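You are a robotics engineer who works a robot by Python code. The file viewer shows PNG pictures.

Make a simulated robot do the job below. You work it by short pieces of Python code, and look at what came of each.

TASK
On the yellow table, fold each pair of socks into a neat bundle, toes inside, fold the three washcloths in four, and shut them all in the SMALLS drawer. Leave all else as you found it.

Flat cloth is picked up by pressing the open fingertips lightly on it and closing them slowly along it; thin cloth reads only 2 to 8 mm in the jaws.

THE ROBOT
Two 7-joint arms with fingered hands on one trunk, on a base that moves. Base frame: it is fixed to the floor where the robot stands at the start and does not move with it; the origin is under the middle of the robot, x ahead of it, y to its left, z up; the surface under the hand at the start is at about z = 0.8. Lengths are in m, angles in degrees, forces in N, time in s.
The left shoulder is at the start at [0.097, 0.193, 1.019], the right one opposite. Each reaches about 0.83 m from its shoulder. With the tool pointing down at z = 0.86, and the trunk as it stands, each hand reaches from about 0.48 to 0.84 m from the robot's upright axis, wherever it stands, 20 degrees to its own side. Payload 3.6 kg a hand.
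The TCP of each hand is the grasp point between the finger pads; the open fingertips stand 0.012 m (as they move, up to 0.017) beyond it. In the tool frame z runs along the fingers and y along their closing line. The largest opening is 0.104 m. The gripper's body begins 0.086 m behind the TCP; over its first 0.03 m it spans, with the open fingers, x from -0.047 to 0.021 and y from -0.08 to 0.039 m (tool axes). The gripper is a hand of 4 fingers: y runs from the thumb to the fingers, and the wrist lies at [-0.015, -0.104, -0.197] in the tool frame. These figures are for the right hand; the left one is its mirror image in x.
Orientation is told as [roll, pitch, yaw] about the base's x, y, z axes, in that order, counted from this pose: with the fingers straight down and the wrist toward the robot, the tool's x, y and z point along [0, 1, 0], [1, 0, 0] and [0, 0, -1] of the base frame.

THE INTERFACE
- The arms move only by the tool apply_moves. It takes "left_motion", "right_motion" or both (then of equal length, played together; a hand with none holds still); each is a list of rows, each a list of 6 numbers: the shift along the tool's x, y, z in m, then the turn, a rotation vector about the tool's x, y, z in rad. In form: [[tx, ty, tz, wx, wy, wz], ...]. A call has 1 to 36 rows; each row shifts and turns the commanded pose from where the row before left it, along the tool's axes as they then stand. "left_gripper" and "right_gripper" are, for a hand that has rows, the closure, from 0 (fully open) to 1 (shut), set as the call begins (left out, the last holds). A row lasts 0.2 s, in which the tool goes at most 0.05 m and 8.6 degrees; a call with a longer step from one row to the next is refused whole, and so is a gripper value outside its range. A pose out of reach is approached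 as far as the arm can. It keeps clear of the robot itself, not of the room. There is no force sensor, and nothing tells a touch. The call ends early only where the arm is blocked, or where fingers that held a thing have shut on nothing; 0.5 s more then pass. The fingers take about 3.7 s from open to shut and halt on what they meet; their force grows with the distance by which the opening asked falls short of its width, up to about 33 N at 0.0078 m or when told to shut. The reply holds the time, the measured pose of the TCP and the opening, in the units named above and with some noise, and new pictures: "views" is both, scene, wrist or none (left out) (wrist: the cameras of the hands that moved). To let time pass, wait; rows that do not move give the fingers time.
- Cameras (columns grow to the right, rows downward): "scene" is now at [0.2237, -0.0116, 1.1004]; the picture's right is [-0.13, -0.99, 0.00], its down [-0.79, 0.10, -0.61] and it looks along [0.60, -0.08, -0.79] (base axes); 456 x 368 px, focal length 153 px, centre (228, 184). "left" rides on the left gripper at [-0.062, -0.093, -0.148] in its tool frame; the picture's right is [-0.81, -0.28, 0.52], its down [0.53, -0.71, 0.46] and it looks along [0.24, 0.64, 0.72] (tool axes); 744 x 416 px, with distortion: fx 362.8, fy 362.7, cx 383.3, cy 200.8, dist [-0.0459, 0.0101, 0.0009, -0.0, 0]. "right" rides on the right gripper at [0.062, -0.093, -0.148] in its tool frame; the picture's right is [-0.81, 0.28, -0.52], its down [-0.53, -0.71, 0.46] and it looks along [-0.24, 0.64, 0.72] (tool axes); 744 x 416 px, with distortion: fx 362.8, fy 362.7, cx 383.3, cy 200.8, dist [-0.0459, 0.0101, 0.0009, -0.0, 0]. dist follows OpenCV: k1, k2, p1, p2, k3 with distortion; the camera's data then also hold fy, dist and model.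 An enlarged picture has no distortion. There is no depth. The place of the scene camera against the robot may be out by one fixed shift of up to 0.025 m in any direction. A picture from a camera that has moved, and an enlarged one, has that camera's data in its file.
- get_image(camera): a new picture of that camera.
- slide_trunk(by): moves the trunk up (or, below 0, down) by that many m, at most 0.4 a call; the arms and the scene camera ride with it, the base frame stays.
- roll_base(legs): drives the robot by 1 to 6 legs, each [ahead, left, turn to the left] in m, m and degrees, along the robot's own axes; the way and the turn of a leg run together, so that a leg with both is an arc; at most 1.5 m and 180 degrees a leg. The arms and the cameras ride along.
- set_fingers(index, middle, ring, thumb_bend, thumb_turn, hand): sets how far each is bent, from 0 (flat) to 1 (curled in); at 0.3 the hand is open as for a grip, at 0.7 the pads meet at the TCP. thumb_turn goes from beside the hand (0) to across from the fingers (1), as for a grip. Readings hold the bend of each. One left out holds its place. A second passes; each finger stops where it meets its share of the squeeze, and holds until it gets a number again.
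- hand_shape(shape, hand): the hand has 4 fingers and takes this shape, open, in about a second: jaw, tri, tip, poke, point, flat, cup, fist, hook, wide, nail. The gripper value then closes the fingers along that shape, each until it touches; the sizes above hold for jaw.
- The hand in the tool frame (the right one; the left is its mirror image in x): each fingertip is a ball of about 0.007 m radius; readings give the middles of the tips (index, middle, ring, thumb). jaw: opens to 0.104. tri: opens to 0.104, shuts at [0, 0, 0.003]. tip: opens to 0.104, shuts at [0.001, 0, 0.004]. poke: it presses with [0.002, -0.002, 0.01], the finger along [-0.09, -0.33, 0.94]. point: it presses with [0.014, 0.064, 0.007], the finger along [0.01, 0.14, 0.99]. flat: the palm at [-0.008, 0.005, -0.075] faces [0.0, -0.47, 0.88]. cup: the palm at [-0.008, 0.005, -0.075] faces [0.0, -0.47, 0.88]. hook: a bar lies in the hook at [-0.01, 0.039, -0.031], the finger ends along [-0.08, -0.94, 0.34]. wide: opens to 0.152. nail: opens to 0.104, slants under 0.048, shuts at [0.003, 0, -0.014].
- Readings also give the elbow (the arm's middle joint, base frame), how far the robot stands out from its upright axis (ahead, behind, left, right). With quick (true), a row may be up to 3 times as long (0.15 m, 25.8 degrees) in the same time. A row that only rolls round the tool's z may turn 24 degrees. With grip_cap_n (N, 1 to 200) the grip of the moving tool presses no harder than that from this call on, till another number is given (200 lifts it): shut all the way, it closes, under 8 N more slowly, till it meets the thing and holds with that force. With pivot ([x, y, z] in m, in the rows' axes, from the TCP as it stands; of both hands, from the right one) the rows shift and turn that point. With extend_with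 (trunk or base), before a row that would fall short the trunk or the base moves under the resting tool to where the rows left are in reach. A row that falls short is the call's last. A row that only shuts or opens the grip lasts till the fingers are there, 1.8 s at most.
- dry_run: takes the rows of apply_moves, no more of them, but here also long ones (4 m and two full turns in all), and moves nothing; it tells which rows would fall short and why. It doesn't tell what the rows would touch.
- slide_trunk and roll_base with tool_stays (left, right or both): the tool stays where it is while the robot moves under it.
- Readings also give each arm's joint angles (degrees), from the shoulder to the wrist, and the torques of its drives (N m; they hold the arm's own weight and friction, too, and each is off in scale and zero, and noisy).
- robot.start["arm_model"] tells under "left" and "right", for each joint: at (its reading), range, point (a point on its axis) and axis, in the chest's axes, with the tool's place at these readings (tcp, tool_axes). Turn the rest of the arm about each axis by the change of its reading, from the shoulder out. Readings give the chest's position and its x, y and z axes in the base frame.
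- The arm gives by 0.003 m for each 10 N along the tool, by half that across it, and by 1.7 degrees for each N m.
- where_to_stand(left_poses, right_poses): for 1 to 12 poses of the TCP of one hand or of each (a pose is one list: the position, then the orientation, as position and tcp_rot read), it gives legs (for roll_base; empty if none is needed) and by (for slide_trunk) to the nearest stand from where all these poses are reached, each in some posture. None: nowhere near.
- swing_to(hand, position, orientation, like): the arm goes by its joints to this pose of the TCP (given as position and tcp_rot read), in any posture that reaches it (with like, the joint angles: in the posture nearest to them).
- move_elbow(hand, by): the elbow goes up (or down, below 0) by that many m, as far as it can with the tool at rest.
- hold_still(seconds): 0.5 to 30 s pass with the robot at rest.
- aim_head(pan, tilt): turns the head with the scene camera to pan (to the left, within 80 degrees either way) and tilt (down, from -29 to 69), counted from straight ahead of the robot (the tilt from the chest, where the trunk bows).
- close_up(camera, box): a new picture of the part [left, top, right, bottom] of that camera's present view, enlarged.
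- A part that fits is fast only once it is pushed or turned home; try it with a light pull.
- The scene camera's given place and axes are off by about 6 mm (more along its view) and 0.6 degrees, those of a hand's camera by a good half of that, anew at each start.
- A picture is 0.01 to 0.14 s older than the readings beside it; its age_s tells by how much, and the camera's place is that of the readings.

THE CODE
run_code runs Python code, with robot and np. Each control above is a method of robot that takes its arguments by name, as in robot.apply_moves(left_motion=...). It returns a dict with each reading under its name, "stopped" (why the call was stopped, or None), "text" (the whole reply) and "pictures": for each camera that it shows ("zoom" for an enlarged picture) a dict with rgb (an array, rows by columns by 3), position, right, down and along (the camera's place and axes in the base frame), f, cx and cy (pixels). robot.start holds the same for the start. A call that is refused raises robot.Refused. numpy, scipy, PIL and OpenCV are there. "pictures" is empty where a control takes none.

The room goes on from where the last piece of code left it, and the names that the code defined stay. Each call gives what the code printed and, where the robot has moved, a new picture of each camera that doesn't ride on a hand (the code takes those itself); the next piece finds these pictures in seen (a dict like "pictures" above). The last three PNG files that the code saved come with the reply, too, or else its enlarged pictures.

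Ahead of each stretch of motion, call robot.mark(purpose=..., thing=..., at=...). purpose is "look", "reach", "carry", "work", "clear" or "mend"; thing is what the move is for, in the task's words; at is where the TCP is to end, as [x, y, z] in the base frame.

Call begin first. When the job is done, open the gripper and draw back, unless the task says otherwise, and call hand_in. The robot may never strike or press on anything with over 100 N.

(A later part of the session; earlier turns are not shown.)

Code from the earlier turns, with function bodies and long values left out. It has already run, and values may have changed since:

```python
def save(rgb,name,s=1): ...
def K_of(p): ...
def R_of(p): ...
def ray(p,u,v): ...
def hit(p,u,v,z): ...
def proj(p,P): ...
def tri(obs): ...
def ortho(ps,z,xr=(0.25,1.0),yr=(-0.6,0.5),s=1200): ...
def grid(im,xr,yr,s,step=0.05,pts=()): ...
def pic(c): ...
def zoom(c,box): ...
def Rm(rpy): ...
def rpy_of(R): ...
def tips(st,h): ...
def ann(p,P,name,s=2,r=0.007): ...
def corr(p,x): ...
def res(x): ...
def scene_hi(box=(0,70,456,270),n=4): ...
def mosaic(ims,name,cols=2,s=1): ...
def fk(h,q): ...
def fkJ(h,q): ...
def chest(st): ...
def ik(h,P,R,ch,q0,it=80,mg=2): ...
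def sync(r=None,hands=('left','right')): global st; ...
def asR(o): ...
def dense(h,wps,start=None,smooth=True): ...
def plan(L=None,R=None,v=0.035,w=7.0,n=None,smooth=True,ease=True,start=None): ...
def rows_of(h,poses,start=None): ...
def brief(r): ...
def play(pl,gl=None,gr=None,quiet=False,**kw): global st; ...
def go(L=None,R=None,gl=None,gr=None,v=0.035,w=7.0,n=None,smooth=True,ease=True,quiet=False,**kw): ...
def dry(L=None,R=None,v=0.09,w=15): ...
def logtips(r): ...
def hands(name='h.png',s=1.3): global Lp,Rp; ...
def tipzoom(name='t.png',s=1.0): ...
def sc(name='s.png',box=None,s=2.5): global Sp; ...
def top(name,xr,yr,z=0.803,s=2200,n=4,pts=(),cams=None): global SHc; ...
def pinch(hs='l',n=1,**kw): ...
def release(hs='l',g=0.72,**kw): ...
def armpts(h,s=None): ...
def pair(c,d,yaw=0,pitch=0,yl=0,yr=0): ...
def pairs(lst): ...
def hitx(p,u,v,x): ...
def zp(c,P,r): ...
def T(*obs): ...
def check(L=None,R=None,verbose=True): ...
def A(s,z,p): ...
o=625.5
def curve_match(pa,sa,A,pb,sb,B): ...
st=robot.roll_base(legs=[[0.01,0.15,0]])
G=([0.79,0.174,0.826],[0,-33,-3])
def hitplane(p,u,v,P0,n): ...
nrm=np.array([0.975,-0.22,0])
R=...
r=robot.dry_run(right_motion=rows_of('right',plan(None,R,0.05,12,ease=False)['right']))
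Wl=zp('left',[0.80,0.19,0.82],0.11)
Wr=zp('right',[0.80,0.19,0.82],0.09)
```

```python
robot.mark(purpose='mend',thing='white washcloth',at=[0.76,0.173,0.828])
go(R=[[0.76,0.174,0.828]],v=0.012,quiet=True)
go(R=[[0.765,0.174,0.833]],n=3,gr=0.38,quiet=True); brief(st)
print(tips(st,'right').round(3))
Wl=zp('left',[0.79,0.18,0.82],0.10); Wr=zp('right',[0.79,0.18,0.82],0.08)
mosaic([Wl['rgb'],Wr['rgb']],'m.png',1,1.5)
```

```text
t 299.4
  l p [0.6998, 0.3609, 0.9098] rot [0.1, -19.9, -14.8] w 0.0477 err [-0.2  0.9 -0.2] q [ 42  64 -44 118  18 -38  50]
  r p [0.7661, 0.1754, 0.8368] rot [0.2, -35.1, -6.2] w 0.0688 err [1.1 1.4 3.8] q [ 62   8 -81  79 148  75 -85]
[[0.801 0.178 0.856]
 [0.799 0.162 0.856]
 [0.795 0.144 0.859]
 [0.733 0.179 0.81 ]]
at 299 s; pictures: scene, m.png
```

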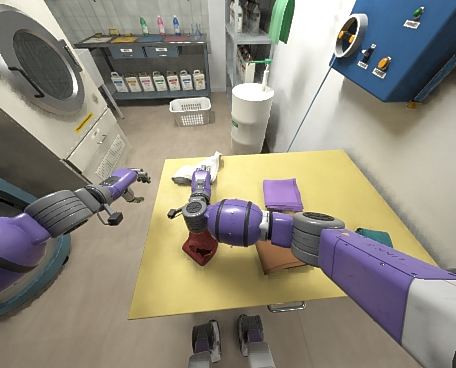

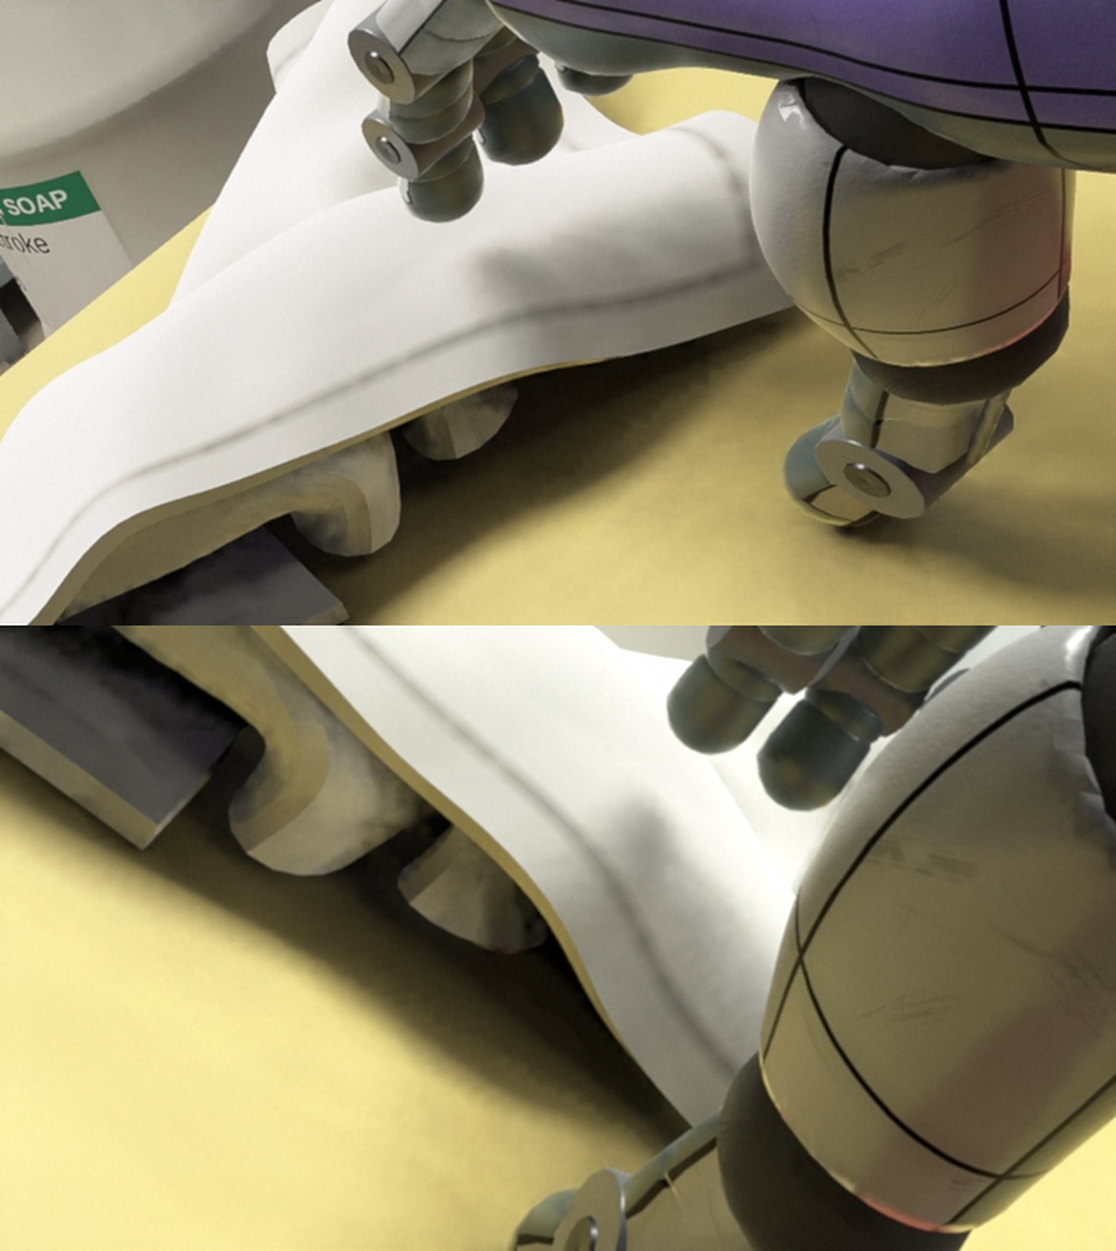

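```python
robot.mark(purpose='reach',thing='white washcloth',at=[0.82,0.17,0.838])
go(R=[[0.775,0.173,0.838],[0.82,0.17,0.838]],v=0.014)
print(tips(st,'right').round(3))
Wl=zp('left',[0.79,0.18,0.82],0.08); Wr=zp('right',[0.79,0.18,0.82],0.07)
mosaic([Wl['rgb'],Wr['rgb']],'m.png',2,1.0)
```

```text
t 300.9
  l p [0.7001, 0.3612, 0.9101] rot [0.1, -20.0, -14.8] w 0.0477 err [0.1 1.2 0.1] q [ 42  64 -44 118  18 -38  50]
  r p [0.8208, 0.1711, 0.8381] rot [0.1, -35.1, -6.1] w 0.0634 err [0.8 1.1 0.1] q [ 65   5 -78  66 150  66 -85]
[[0.855 0.174 0.857]
 [0.853 0.157 0.858]
 [0.85  0.14  0.86 ]
 [0.79  0.175 0.813]]
at 301 s; pictures: scene, m.png
```

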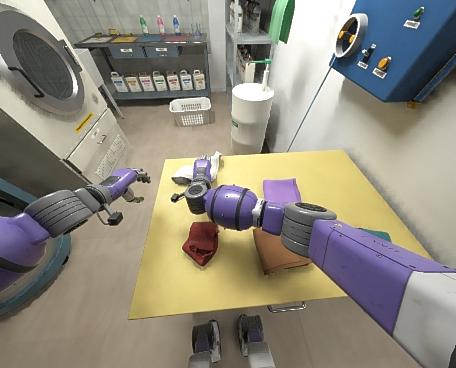

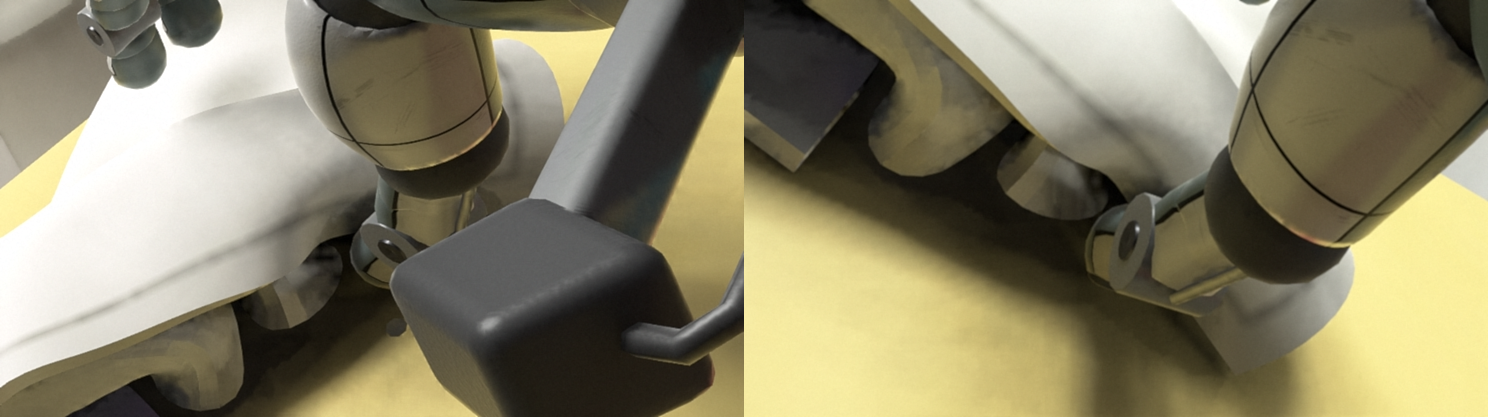

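```python
robot.mark(purpose='work',thing='white washcloth',at=[0.80,0.17,0.838])
go(R=[[0.80,0.171,0.838]],n=9,ease=False,gr=1.0,grip_cap_n=14,quiet=True)
pinch('r',quiet=True)
Wl=zp('left',[0.80,0.17,0.83],0.08); Wr=zp('right',[0.80,0.17,0.83],0.07)
mosaic([Wl['rgb'],Wr['rgb']],'m.png',2,1.0)
```

```text
l w 0.0477 tips y [ 0.0295  0.0302  0.0305 -0.0312] z [0.0039 0.0026 0.0004 0.003 ] bend [0.52, 0.53, 0.52, 0.51, 1.0]
   r w 0.0 tips y [ 0.0043  0.0056  0.0007 -0.0164] z [0.0047 0.0056 0.0015 0.0042] bend [0.68, 0.7, 0.71, 0.69, 1.0]
at 304 s; pictures: scene, m.png
```

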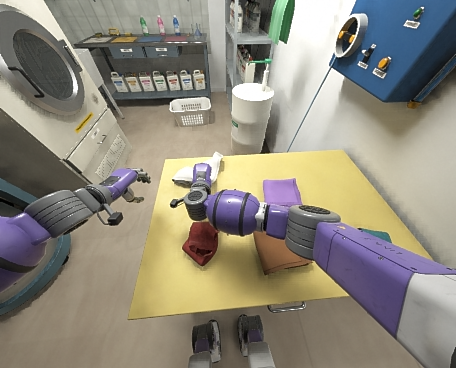

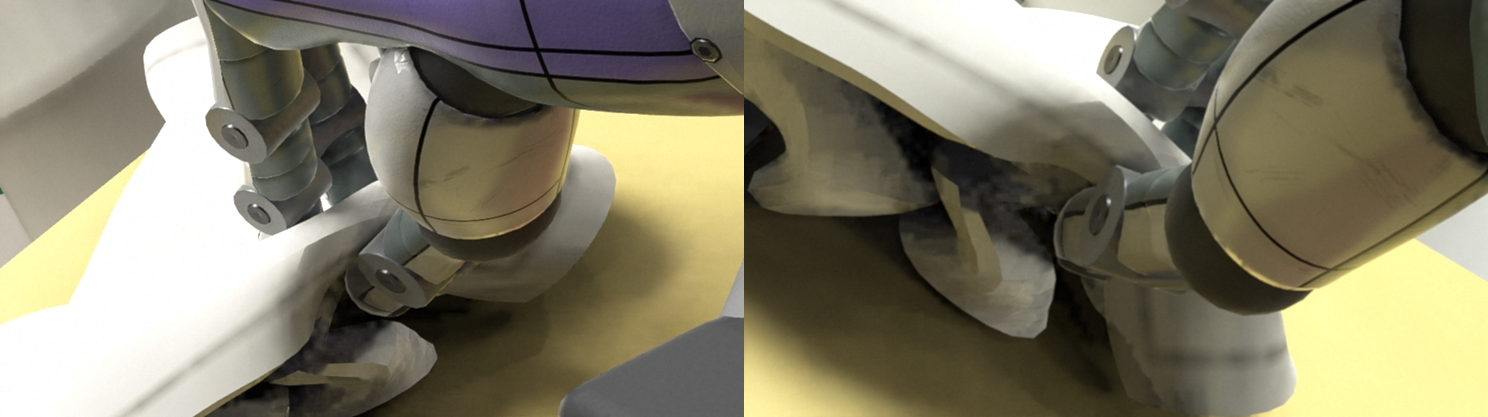

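```python
R=[([0.785,0.16,0.90],[0,-35,-6]),([0.745,0.12,1.02],[0,-38,-6]),([0.725,0.09,1.13],[0,-42,-8])]
L=[([0.68,0.37,0.92],[0,-20,-20]),([0.66,0.37,0.93],[0,-20,-25]),([0.64,0.36,0.94],[0,-20,-30])]
r=dry(L=L,R=R)
if 'every row' in r['text']:
    robot.mark(purpose='work',thing='white washcloth',at=[0.725,0.09,1.13])
    go(L=L,R=R,v=0.028); logtips(st)
    sc('s.png',[130,90,290,220],2.0); hands()
```

```text
4 rows: every row is in reach
left fingertips at the last pose, as now bent (base frame): [[0.663, 0.341, 0.946], [0.671, 0.356, 0.947], [0.679, 0.37, 0.951], [0.616, 0.375, 0.927]]
right fingertips at the last pose, as now bent (base frame): [[0.733, 0.098, 1.13], [0.732, 0.079, 1.131], [0.723, 0.063, 1.131], [0.716, 0.094, 1.117]]
t 307.3
  l p [0.6401, 0.3611, 0.9396] rot [0.0, -20.2, -30.1] w 0.0477 err [ 0.1  1.1 -0.4] q [ 42  81 -48 126  32 -21  40]
  r p [0.7252, 0.0919, 1.1308] rot [-0.1, -41.8, -7.9] w 0.0000 err [0.2 1.9 0.8] q [  62   12  -48  128  154   99 -134]
   l w 0.0477 tips y [ 0.0295  0.0302  0.0305 -0.0312] z [0.0039 0.0026 0.0004 0.003 ] bend [0.52, 0.53, 0.52, 0.51, 1.0]
   r w 0.0 tips y [ 0.0049  0.0056  0.0007 -0.0155] z [0.0048 0.0056 0.0015 0.004 ] bend [0.68, 0.7, 0.71, 0.68, 1.0]
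at 310 s; pictures: scene, s.png, h.png
```

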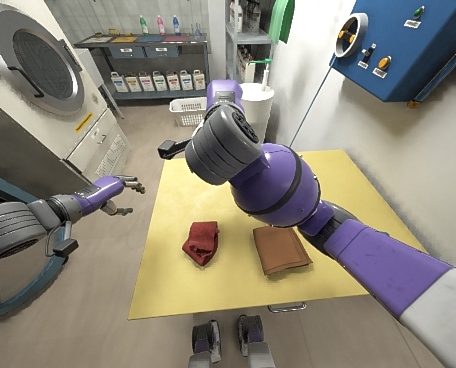

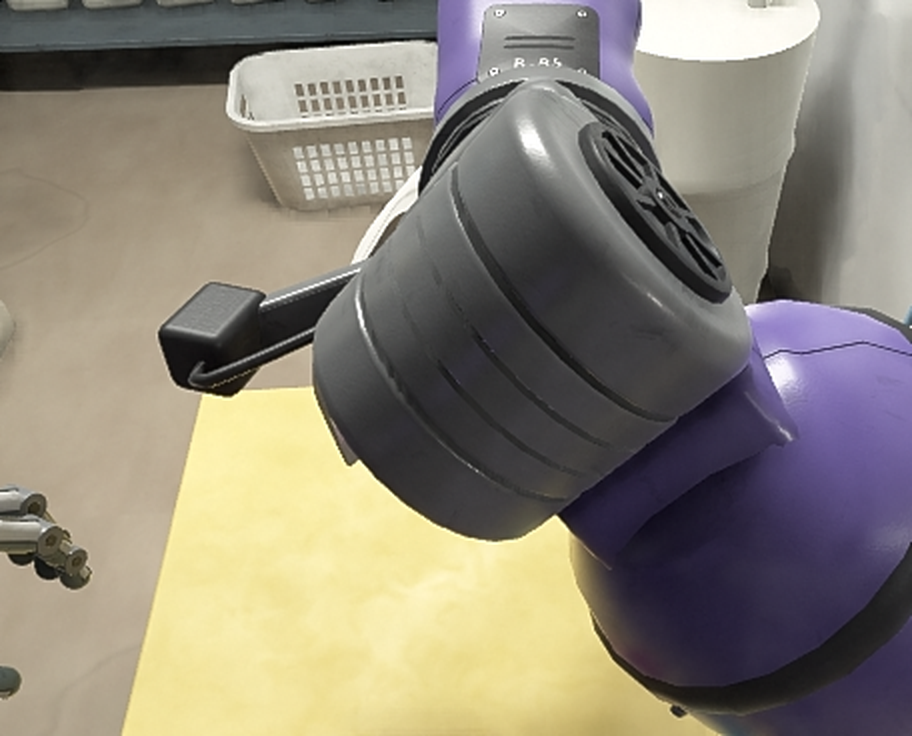

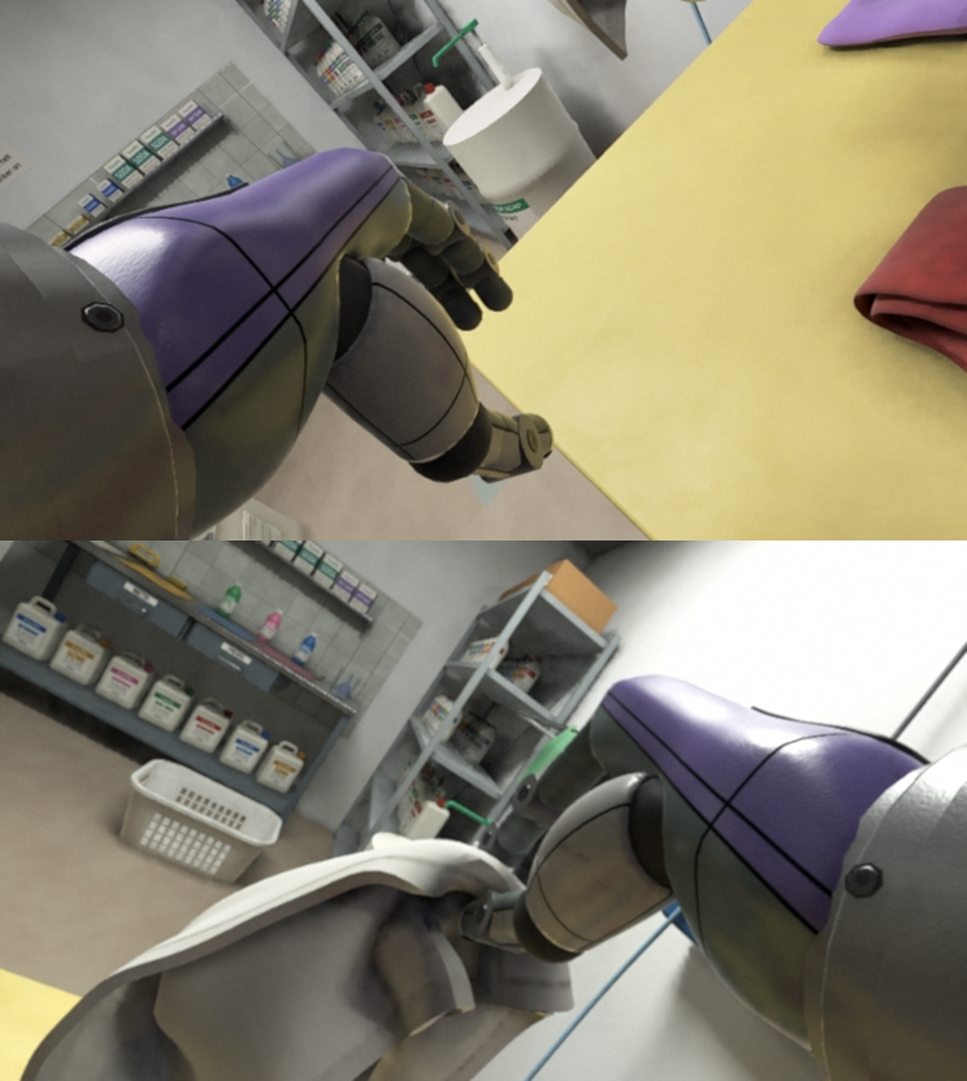

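```python
a=zoom('right',[150,200,480,416]); b=zoom('right',[0,200,330,416]); c=zoom('left',[380,0,560,100])
mosaic([a['rgb'],b['rgb'],c['rgb']],'m.png',2,1.0)
print(T((Lp,1.3,625,58),(Sp,2,350,464)))
print(st['right_elbow'])
```

```text
(array([0.704, 0.193, 0.964]), array([3.2, 3.2]))
[0.467, -0.105, 1.016]
at 310 s; pictures: m.png
```

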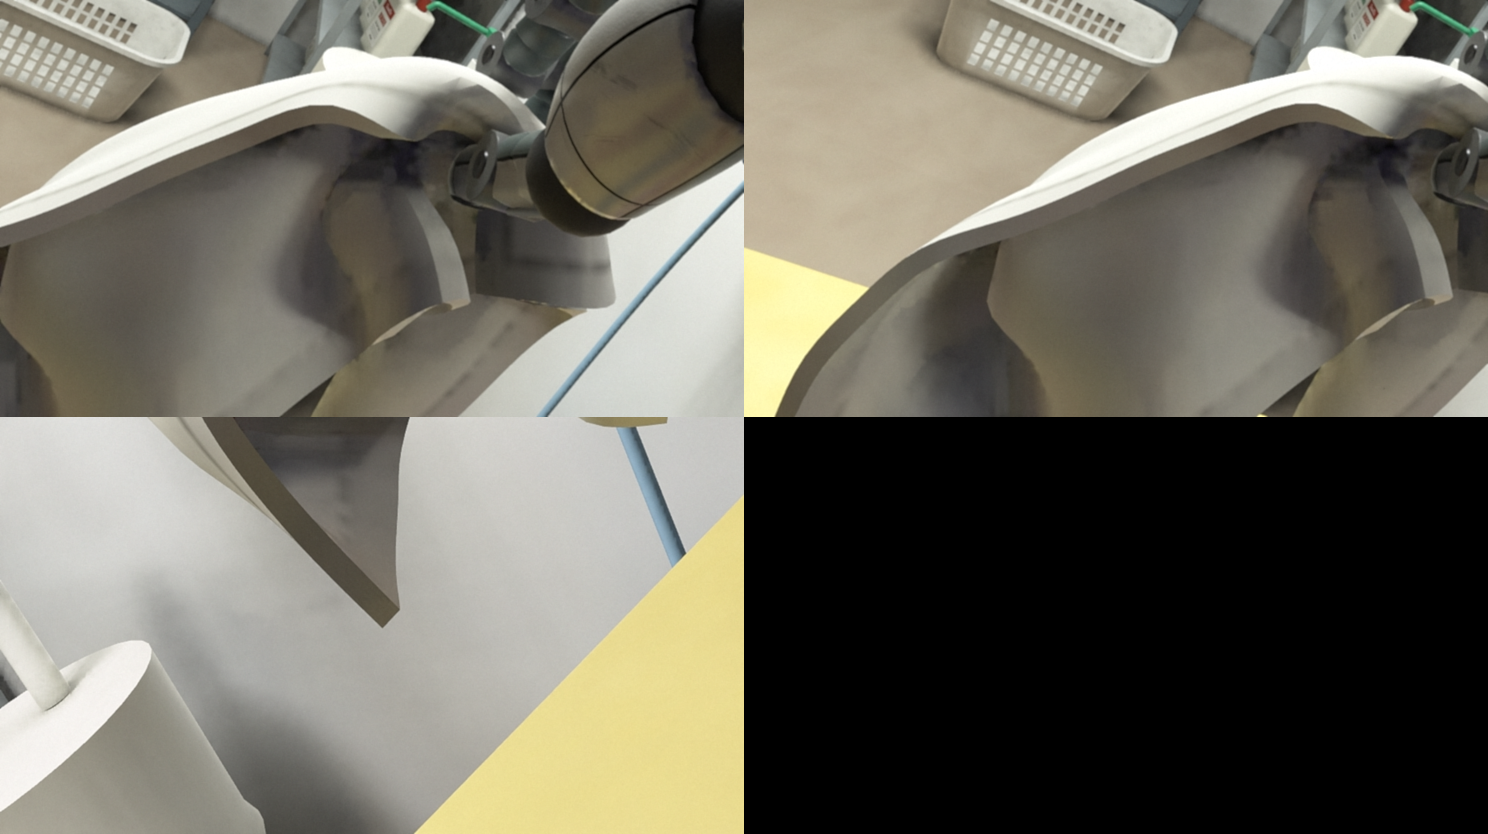

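```python
def Rzy(z,y):
    z=np.array(z,float); z/=np.linalg.norm(z); y=np.array(y,float); y-=z*np.dot(y,z); y/=np.linalg.norm(y)
    return np.stack([np.cross(y,z),y,z],1)
def shake(yaw,el=0):
    a=np.radians(yaw); e=np.radians(el)
    return Rzy([np.cos(a)*np.cos(e),np.sin(a)*np.cos(e),np.sin(e)],[-np.sin(a),np.cos(a),0])
Rh=shake(-40,-5)
pre=np.array([0.704,0.193,0.985])-Rh[:,2]*0.085
print(pre)
L=[(list(pre),Rh)]
r=dry(L=L); check(L=L)
L2=[(list(pre),Rh),([0.71,0.19,0.985],Rh)]
r=dry(L=L2)
```

```text
[0.639134   0.24742904 0.99240824]
7 rows: every row is in reach
left fingertips at the last pose, as now bent (base frame): [[0.662, 0.268, 0.998], [0.66, 0.27, 0.981], [0.658, 0.273, 0.966], [0.622, 0.223, 0.992]]
left clear: wall 0.762 box 0.644 table 0.108 ikerr 0.0005 q [ -5   2  -8 132 -14 -20  99] elbow [0.14 0.33 0.94]
8 rows: every row is in reach
left fingertips at the last pose, as now bent (base frame): [[0.733, 0.211, 0.991], [0.731, 0.212, 0.974], [0.728, 0.216, 0.958], [0.693, 0.165, 0.985]]
at 310 s; pictures: scene
```

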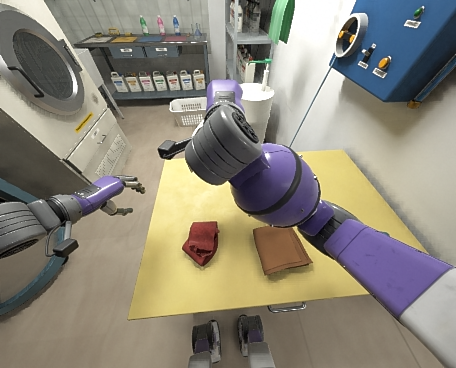

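```python
robot.mark(purpose='reach',thing='white washcloth',at=list(pre))
Lp0=Lp; Sp0=Sp
go(L=[(list(pre),Rh)],v=0.035,w=7.5,gl=0.45)
sc('s.png',[130,90,290,220],2.0); hands()
```

```text
t 313.8
  l p [0.6398, 0.2484, 0.9927] rot [-84.9, 0.0, 50.1] w 0.0551 err [0.7 1.  0.3] q [ -5   2  -8 132 -14 -20 100]
  r p [0.7255, 0.092, 1.1308] rot [-0.1, -41.8, -8.0] w 0.0000 err [0.5 2.  0.8] q [  62   12  -48  128  154   99 -134]
at 315 s; pictures: scene, s.png, h.png
```

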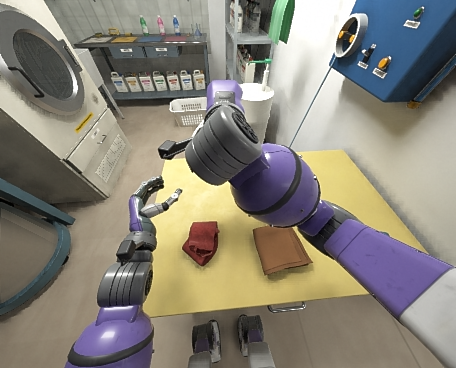

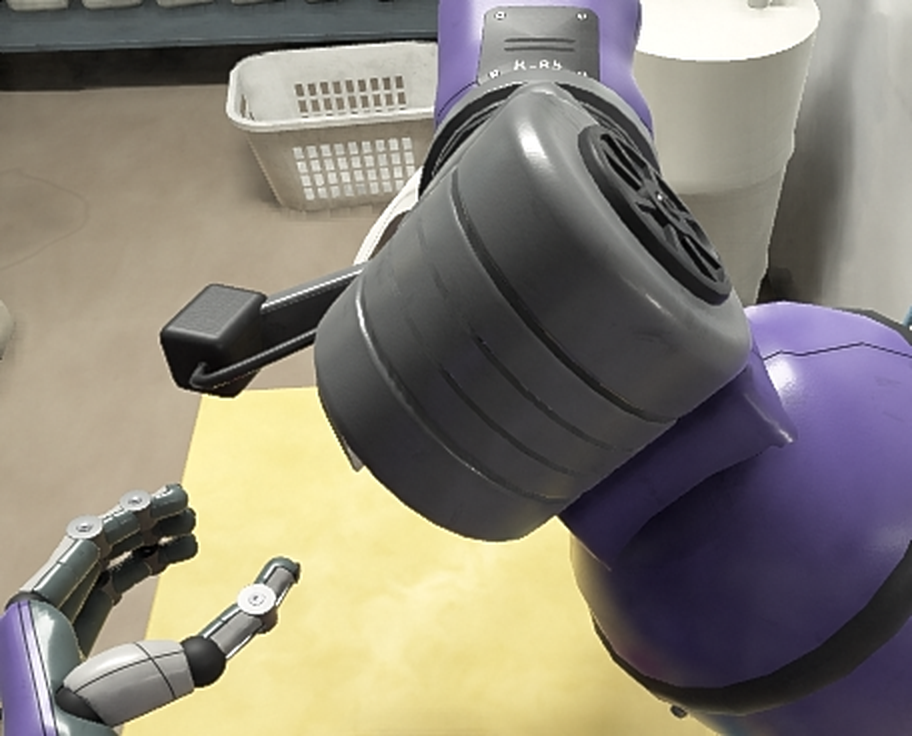

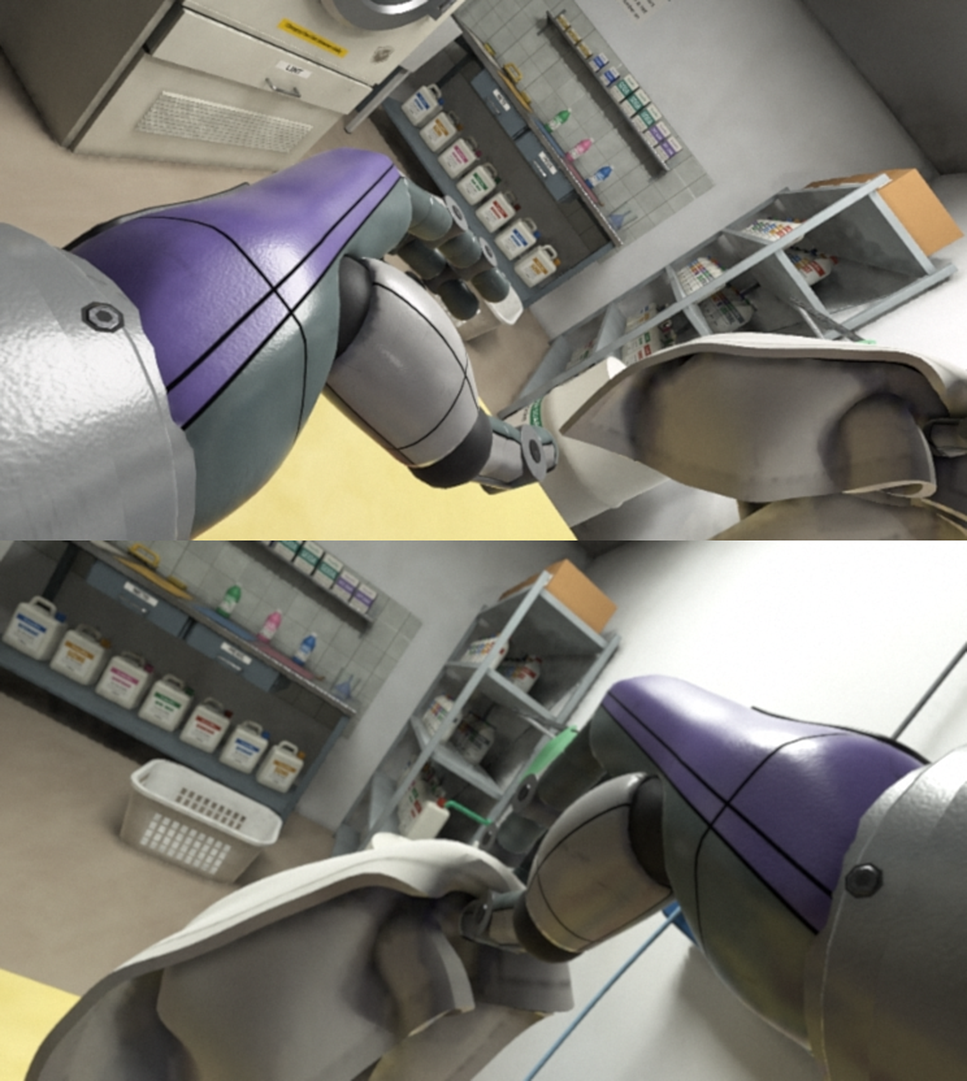

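```python
Wl=zoom('left',[400,230,620,400]); 
save(Wl['rgb'],'w.png',1.8); print(Wl['rgb'].shape)
print(T((Lp,1.3,561,432),(Sp,2,358,470)), T((Lp,1.3,561,432),(Lp0,1.3,625,58)))
print(Lp['position'],Lp0['position'],Rp['position'])
print('hem C1-C2'); curve_match(Rp,1.3,[(30,1075-540),(50,1030-540),(80,1000-540),(110,978-540),(160,958-540),(250,915-540)],Lp,1.3,[(561,430),(590,397),(630,365),(680,345),(740,341),(820,346),(900,355),(940,380)])
```

```text
(417, 744, 3)
(array([0.7  , 0.189, 0.967]), array([0.7, 0.7])) (array([0.711, 0.185, 0.96 ]), array([1.5, 1.5]))
[0.4727 0.2685 1.0673] [0.4909 0.3767 1.0462] [0.5692 0.1767 1.1792]
hem C1-C2
   (array([0.646, 0.187, 1.087]), array([0., 0.]))
   (array([0.702, 0.196, 1.038]), array([0., 0.]))
   (array([0.711, 0.194, 1.041]), array([1., 1.]))
   (array([0.724, 0.19 , 1.04 ]), array([1.7, 1.7]))
   (array([0.746, 0.182, 1.037]), array([0.3, 0.3]))
   (array([0.837, 0.155, 1.012]), array([0., 0.]))
at 315 s; pictures: w.png
```

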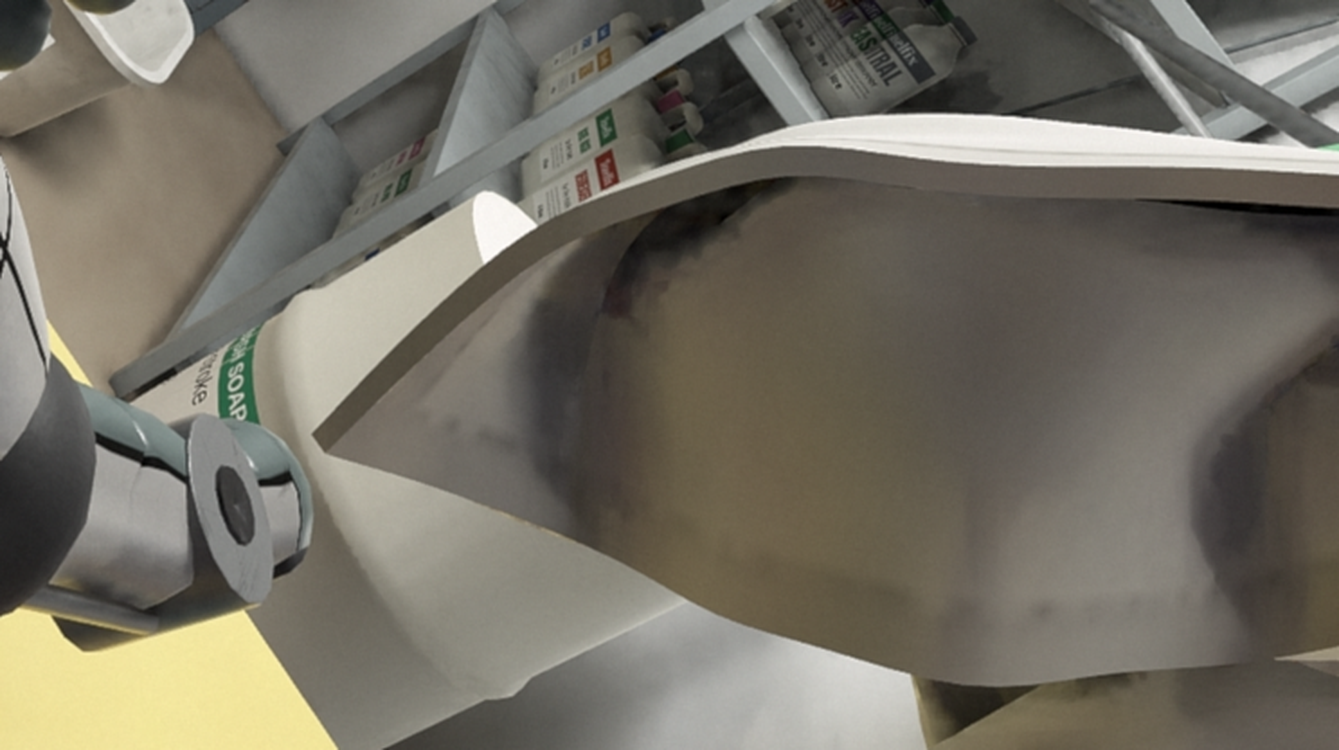

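```python
print('corner',T((Wl,1.8,328,452),(c,1,400,610-417)))
print('hem1'); curve_match(c,1,[(350,563-417),(300,510-417),(260,463-417),(228,419-417)],Wl,1.8,[(328,452),(400,378),(480,305),(560,248),(650,212),(780,178),(900,185)])
print('hem2'); curve_match(c,1,[(397,560-417),(399,500-417),(403,450-417),(408,419-417)],Wl,1.8,[(328,452),(460,495),(580,545),(720,615),(900,672),(1000,686)])
```

```text
corner (array([0.719, 0.18 , 0.957]), array([0.7, 0.7]))
hem1
   (array([0.722, 0.182, 0.969]), array([0.1, 0.1]))
   (array([0.725, 0.184, 0.983]), array([0.1, 0.1]))
   (array([0.726, 0.186, 0.994]), array([0.1, 0.1]))
   (array([0.727, 0.187, 1.003]), array([0.1, 0.1]))
hem2
   (array([0.723, 0.171, 0.963]), array([0.1, 0.1]))
   (array([0.729, 0.159, 0.969]), array([0., 0.]))
   (array([0.737, 0.145, 0.973]), array([0., 0.]))
   (array([0.739, 0.139, 0.977]), array([0., 0.]))
at 315 s; pictures: none, as the robot has not moved
```

```python
Rh=shake(-58,0)
Gp=np.array([0.711,0.178,0.995])
L=[(list(Gp-Rh[:,2]*0.045),shake(-55,0)),(list(Gp),Rh)]
r=dry(L=L); check(L=L)
robot.mark(purpose='reach',thing='white washcloth',at=list(Gp))
go(L=L,v=0.02,w=6)
sc('s.png',[150,140,240,210],2.0)
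Wl=zp('left',Gp,0.07); save(Wl['rgb'],'w.png',1.5); print(tips(st,'left').round(3))
```

```text
2 rows: every row is in reach
left fingertips at the last pose, as now bent (base frame): [[0.743, 0.194, 1.001], [0.744, 0.195, 0.984], [0.742, 0.198, 0.968], [0.683, 0.157, 0.995]]
left clear: wall 0.693 box 0.561 table 0.079 ikerr 0.0000 q [ 17  17 -19 114   0 -15 104] elbow [0.25 0.4  0.94]
t 316.6
  l p [0.7116, 0.1791, 0.9946] rot [-90.1, -0.1, 32.1] w 0.0551 err [ 0.6  1.1 -0.4] q [ 17  16 -19 114   2 -14 102]
  r p [0.7252, 0.0917, 1.1304] rot [-0.1, -41.8, -8.0] w 0.0000 err [0.2 1.7 0.4] q [  62   12  -48  128  154   99 -134]
[[0.743 0.195 1.001]
 [0.744 0.196 0.984]
 [0.743 0.198 0.967]
 [0.682 0.158 0.995]]
at 318 s; pictures: scene, s.png, w.png
```

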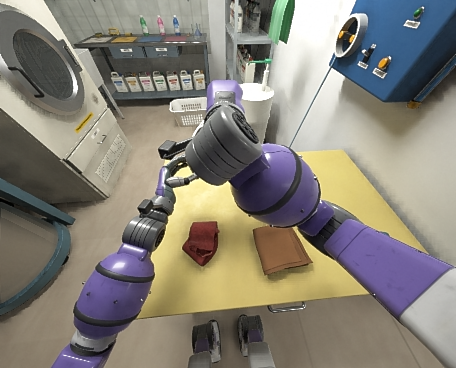

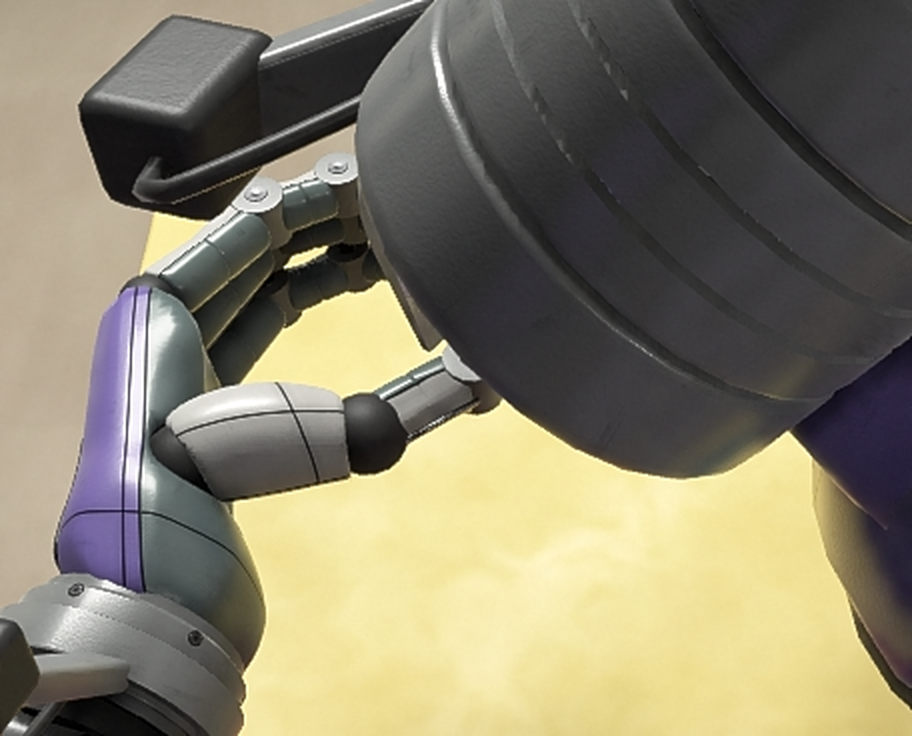

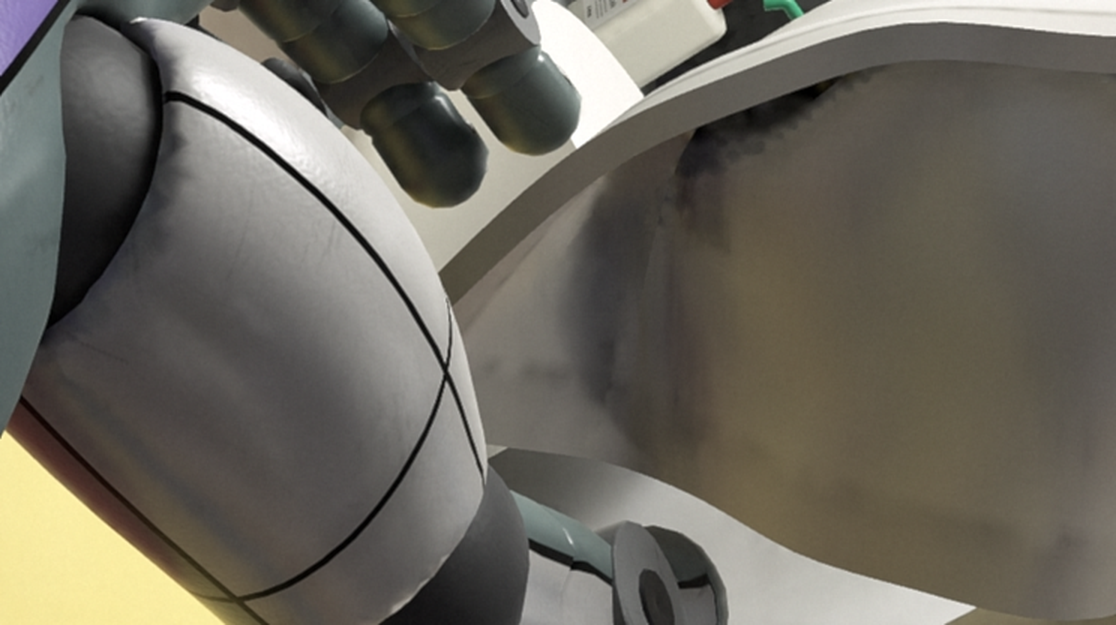

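```python
robot.mark(purpose='work',thing='white washcloth',at=[0.709,0.179,0.990])
go(L=[[0.709,0.179,0.990]],n=2,gl=1.0,grip_cap_n=14,quiet=True)
pinch('l',quiet=True)
Wl=zp('left',Gp,0.07); save(Wl['rgb'],'w.png',1.5)
```

```text
l w 0.0113 tips y [ 0.0077  0.0131  0.0086 -0.015 ] z [ 0.0041  0.0033 -0.0002  0.0036] bend [0.69, 0.66, 0.7, 0.64, 1.0]
   r w 0.0 tips y [ 0.0049  0.0056  0.0007 -0.0155] z [0.0048 0.0056 0.0015 0.004 ] bend [0.68, 0.7, 0.71, 0.68, 1.0]
at 321 s; pictures: scene, w.png
```

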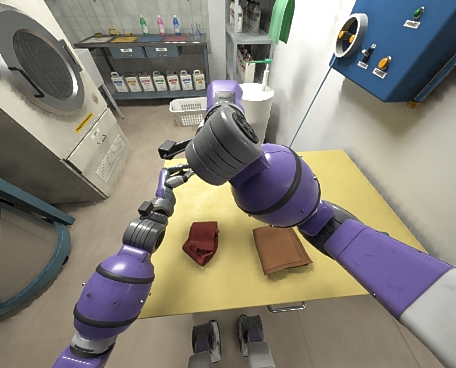

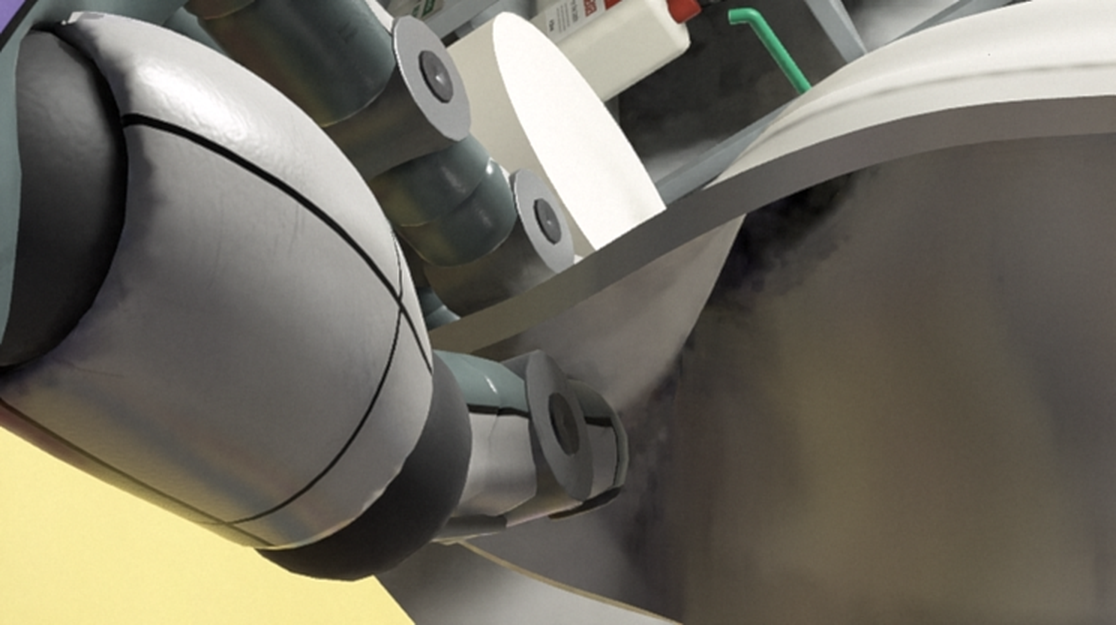

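```python
L=[([0.715,0.225,1.05],[-55,-18,0]),([0.725,0.235,1.12],[-25,-33,-15]),([0.73,0.22,1.17],[0,-40,-25])]
R=[([0.725,0.055,1.10],[0,-42,-6]),([0.725,0.05,1.05],[0,-42,-3]),([0.725,0.08,1.02],[0,-42,0])]
r=dry(L=L,R=R,v=0.05,w=10); check(L=L,R=R)
for a,b in zip(L,R):
    cl=np.array(a[0])+Rm(a[1])@[-0.062,-0.093,-0.148]; cr=np.array(b[0])+Rm(b[1])@[0.062,-0.093,-0.148]
    print(np.linalg.norm(np.array(a[0])-b[0]).round(3),cl.round(2),cr.round(2))
```

```text
10 rows: every row is in reach
left fingertips at the last pose, as now bent (base frame): [[0.734, 0.215, 1.17], [0.74, 0.228, 1.17], [0.742, 0.245, 1.17], [0.726, 0.223, 1.161]]
right fingertips at the last pose, as now bent (base frame): [[0.732, 0.089, 1.02], [0.733, 0.07, 1.021], [0.726, 0.053, 1.021], [0.717, 0.082, 1.008]]
left clear: wall 0.702 box 0.570 table 0.088 ikerr 0.0005 q [ 97  59 -71 131  26 -50  65] elbow [0.43 0.58 1.2 ]
right clear: wall 0.331 box 0.411 table 0.112 ikerr 0.0004 q [  46   24  -50  126  151   75 -123] elbow [ 0.39 -0.17  0.98]
0.177 [0.58 0.31 1.15] [0.56 0.13 1.15]
0.198 [0.57 0.28 1.2 ] [0.56 0.12 1.1 ]
0.205 [0.55 0.23 1.22] [0.56 0.14 1.07]
at 321 s; pictures: scene
```

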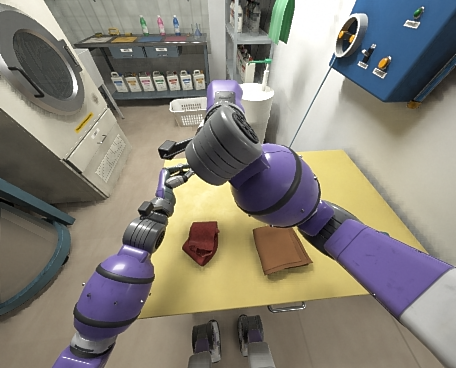

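```python
robot.mark(purpose='work',thing='white washcloth',at=[0.73,0.22,1.17])
go(L=L,R=R,v=0.028,w=7); logtips(st)
sc('s.png',[130,80,290,220],2.0); hands()
```

```text
t 324.8
  l p [0.7302, 0.2207, 1.1699] rot [0.1, -40.0, -25.0] w 0.0000 err [ 0.2  0.7 -0.1] q [ 99  60 -73 131  26 -50  66]
  r p [0.7252, 0.0821, 1.0213] rot [0.2, -42.2, -0.2] w 0.0000 err [0.2 2.1 1.3] q [  44   22  -47  126  150   74 -126]
   l w 0.0 tips y [ 0.0036  0.0039  0.0005 -0.009 ] z [ 0.0036  0.0038 -0.0002  0.0042] bend [0.68, 0.71, 0.72, 0.7, 1.0]
   r w 0.0 tips y [ 0.006   0.0056  0.0007 -0.0139] z [0.0053 0.0056 0.0015 0.004 ] bend [0.67, 0.7, 0.71, 0.68, 1.0]
at 326 s; pictures: scene, s.png, h.png
```

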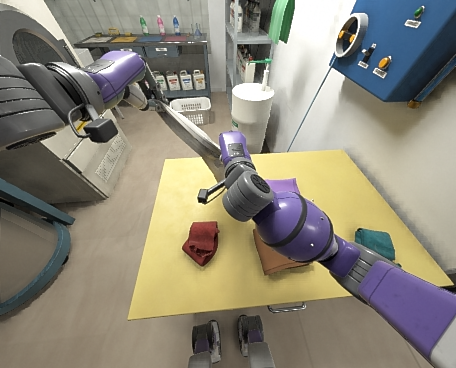

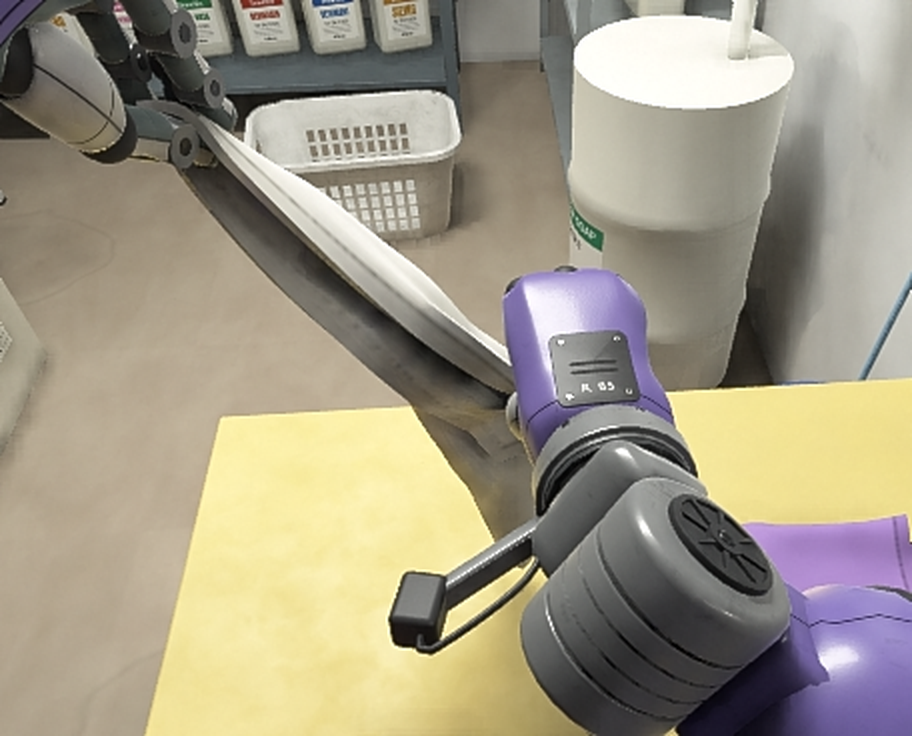

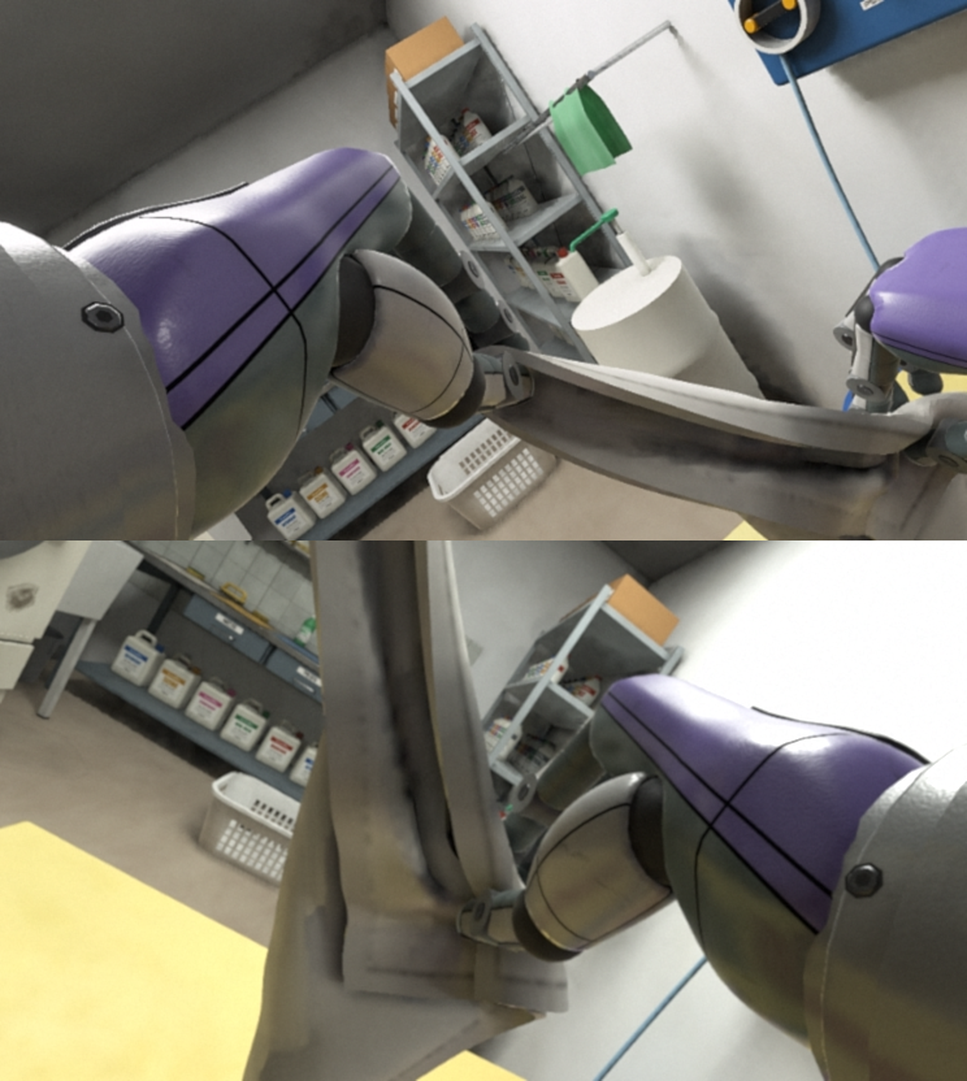

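```python
robot.mark(purpose='clear',thing='white washcloth',at=[0.66,-0.03,1.01])
R=[([0.70,0.05,1.02],[0,-42,5]),([0.66,-0.05,1.0],[0,-42,15])]
r=dry(R=R)
release('r',0.45,quiet=True)
go(R=R,v=0.03); logtips(st)
st=robot.hold_still(seconds=1.0)
sc('s.png',[130,80,290,220],2.0); hands()
```

```text
2 rows: every row is in reach
right fingertips at the last pose, as now bent (base frame): [[0.665, -0.039, 1.001], [0.67, -0.057, 1.001], [0.669, -0.075, 1.001], [0.652, -0.049, 0.989]]
   l w 0.0 tips y [ 0.0036  0.0039  0.0005 -0.009 ] z [ 0.0036  0.0038 -0.0002  0.0042] bend [0.68, 0.71, 0.72, 0.7, 1.0]
   r w 0.0576 tips y [ 0.0363  0.0357  0.0358 -0.0371] z [ 0.004   0.0042 -0.0004  0.003 ] bend [0.47, 0.48, 0.48, 0.48, 1.0]
t 329.3
  l p [0.7302, 0.2212, 1.1703] rot [0.0, -40.0, -25.0] w 0.0000 err [0.2 1.2 0.3] q [ 99  60 -73 131  25 -50  66]
  r p [0.6603, -0.0483, 1.0011] rot [-0.1, -42.1, 15.0] w 0.0576 err [0.3 1.7 1.1] q [  21   65  -31  138  159   41 -103]
   l w 0.0 tips y [ 0.0036  0.0039  0.0005 -0.009 ] z [ 0.0036  0.0038 -0.0002  0.0042] bend [0.68, 0.71, 0.72, 0.7, 1.0]
   r w 0.0576 tips y [ 0.0363  0.0357  0.0358 -0.0371] z [ 0.004   0.0042 -0.0004  0.003 ] bend [0.48, 0.48, 0.48, 0.48, 1.0]
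at 333 s; pictures: scene, s.png, h.png
```

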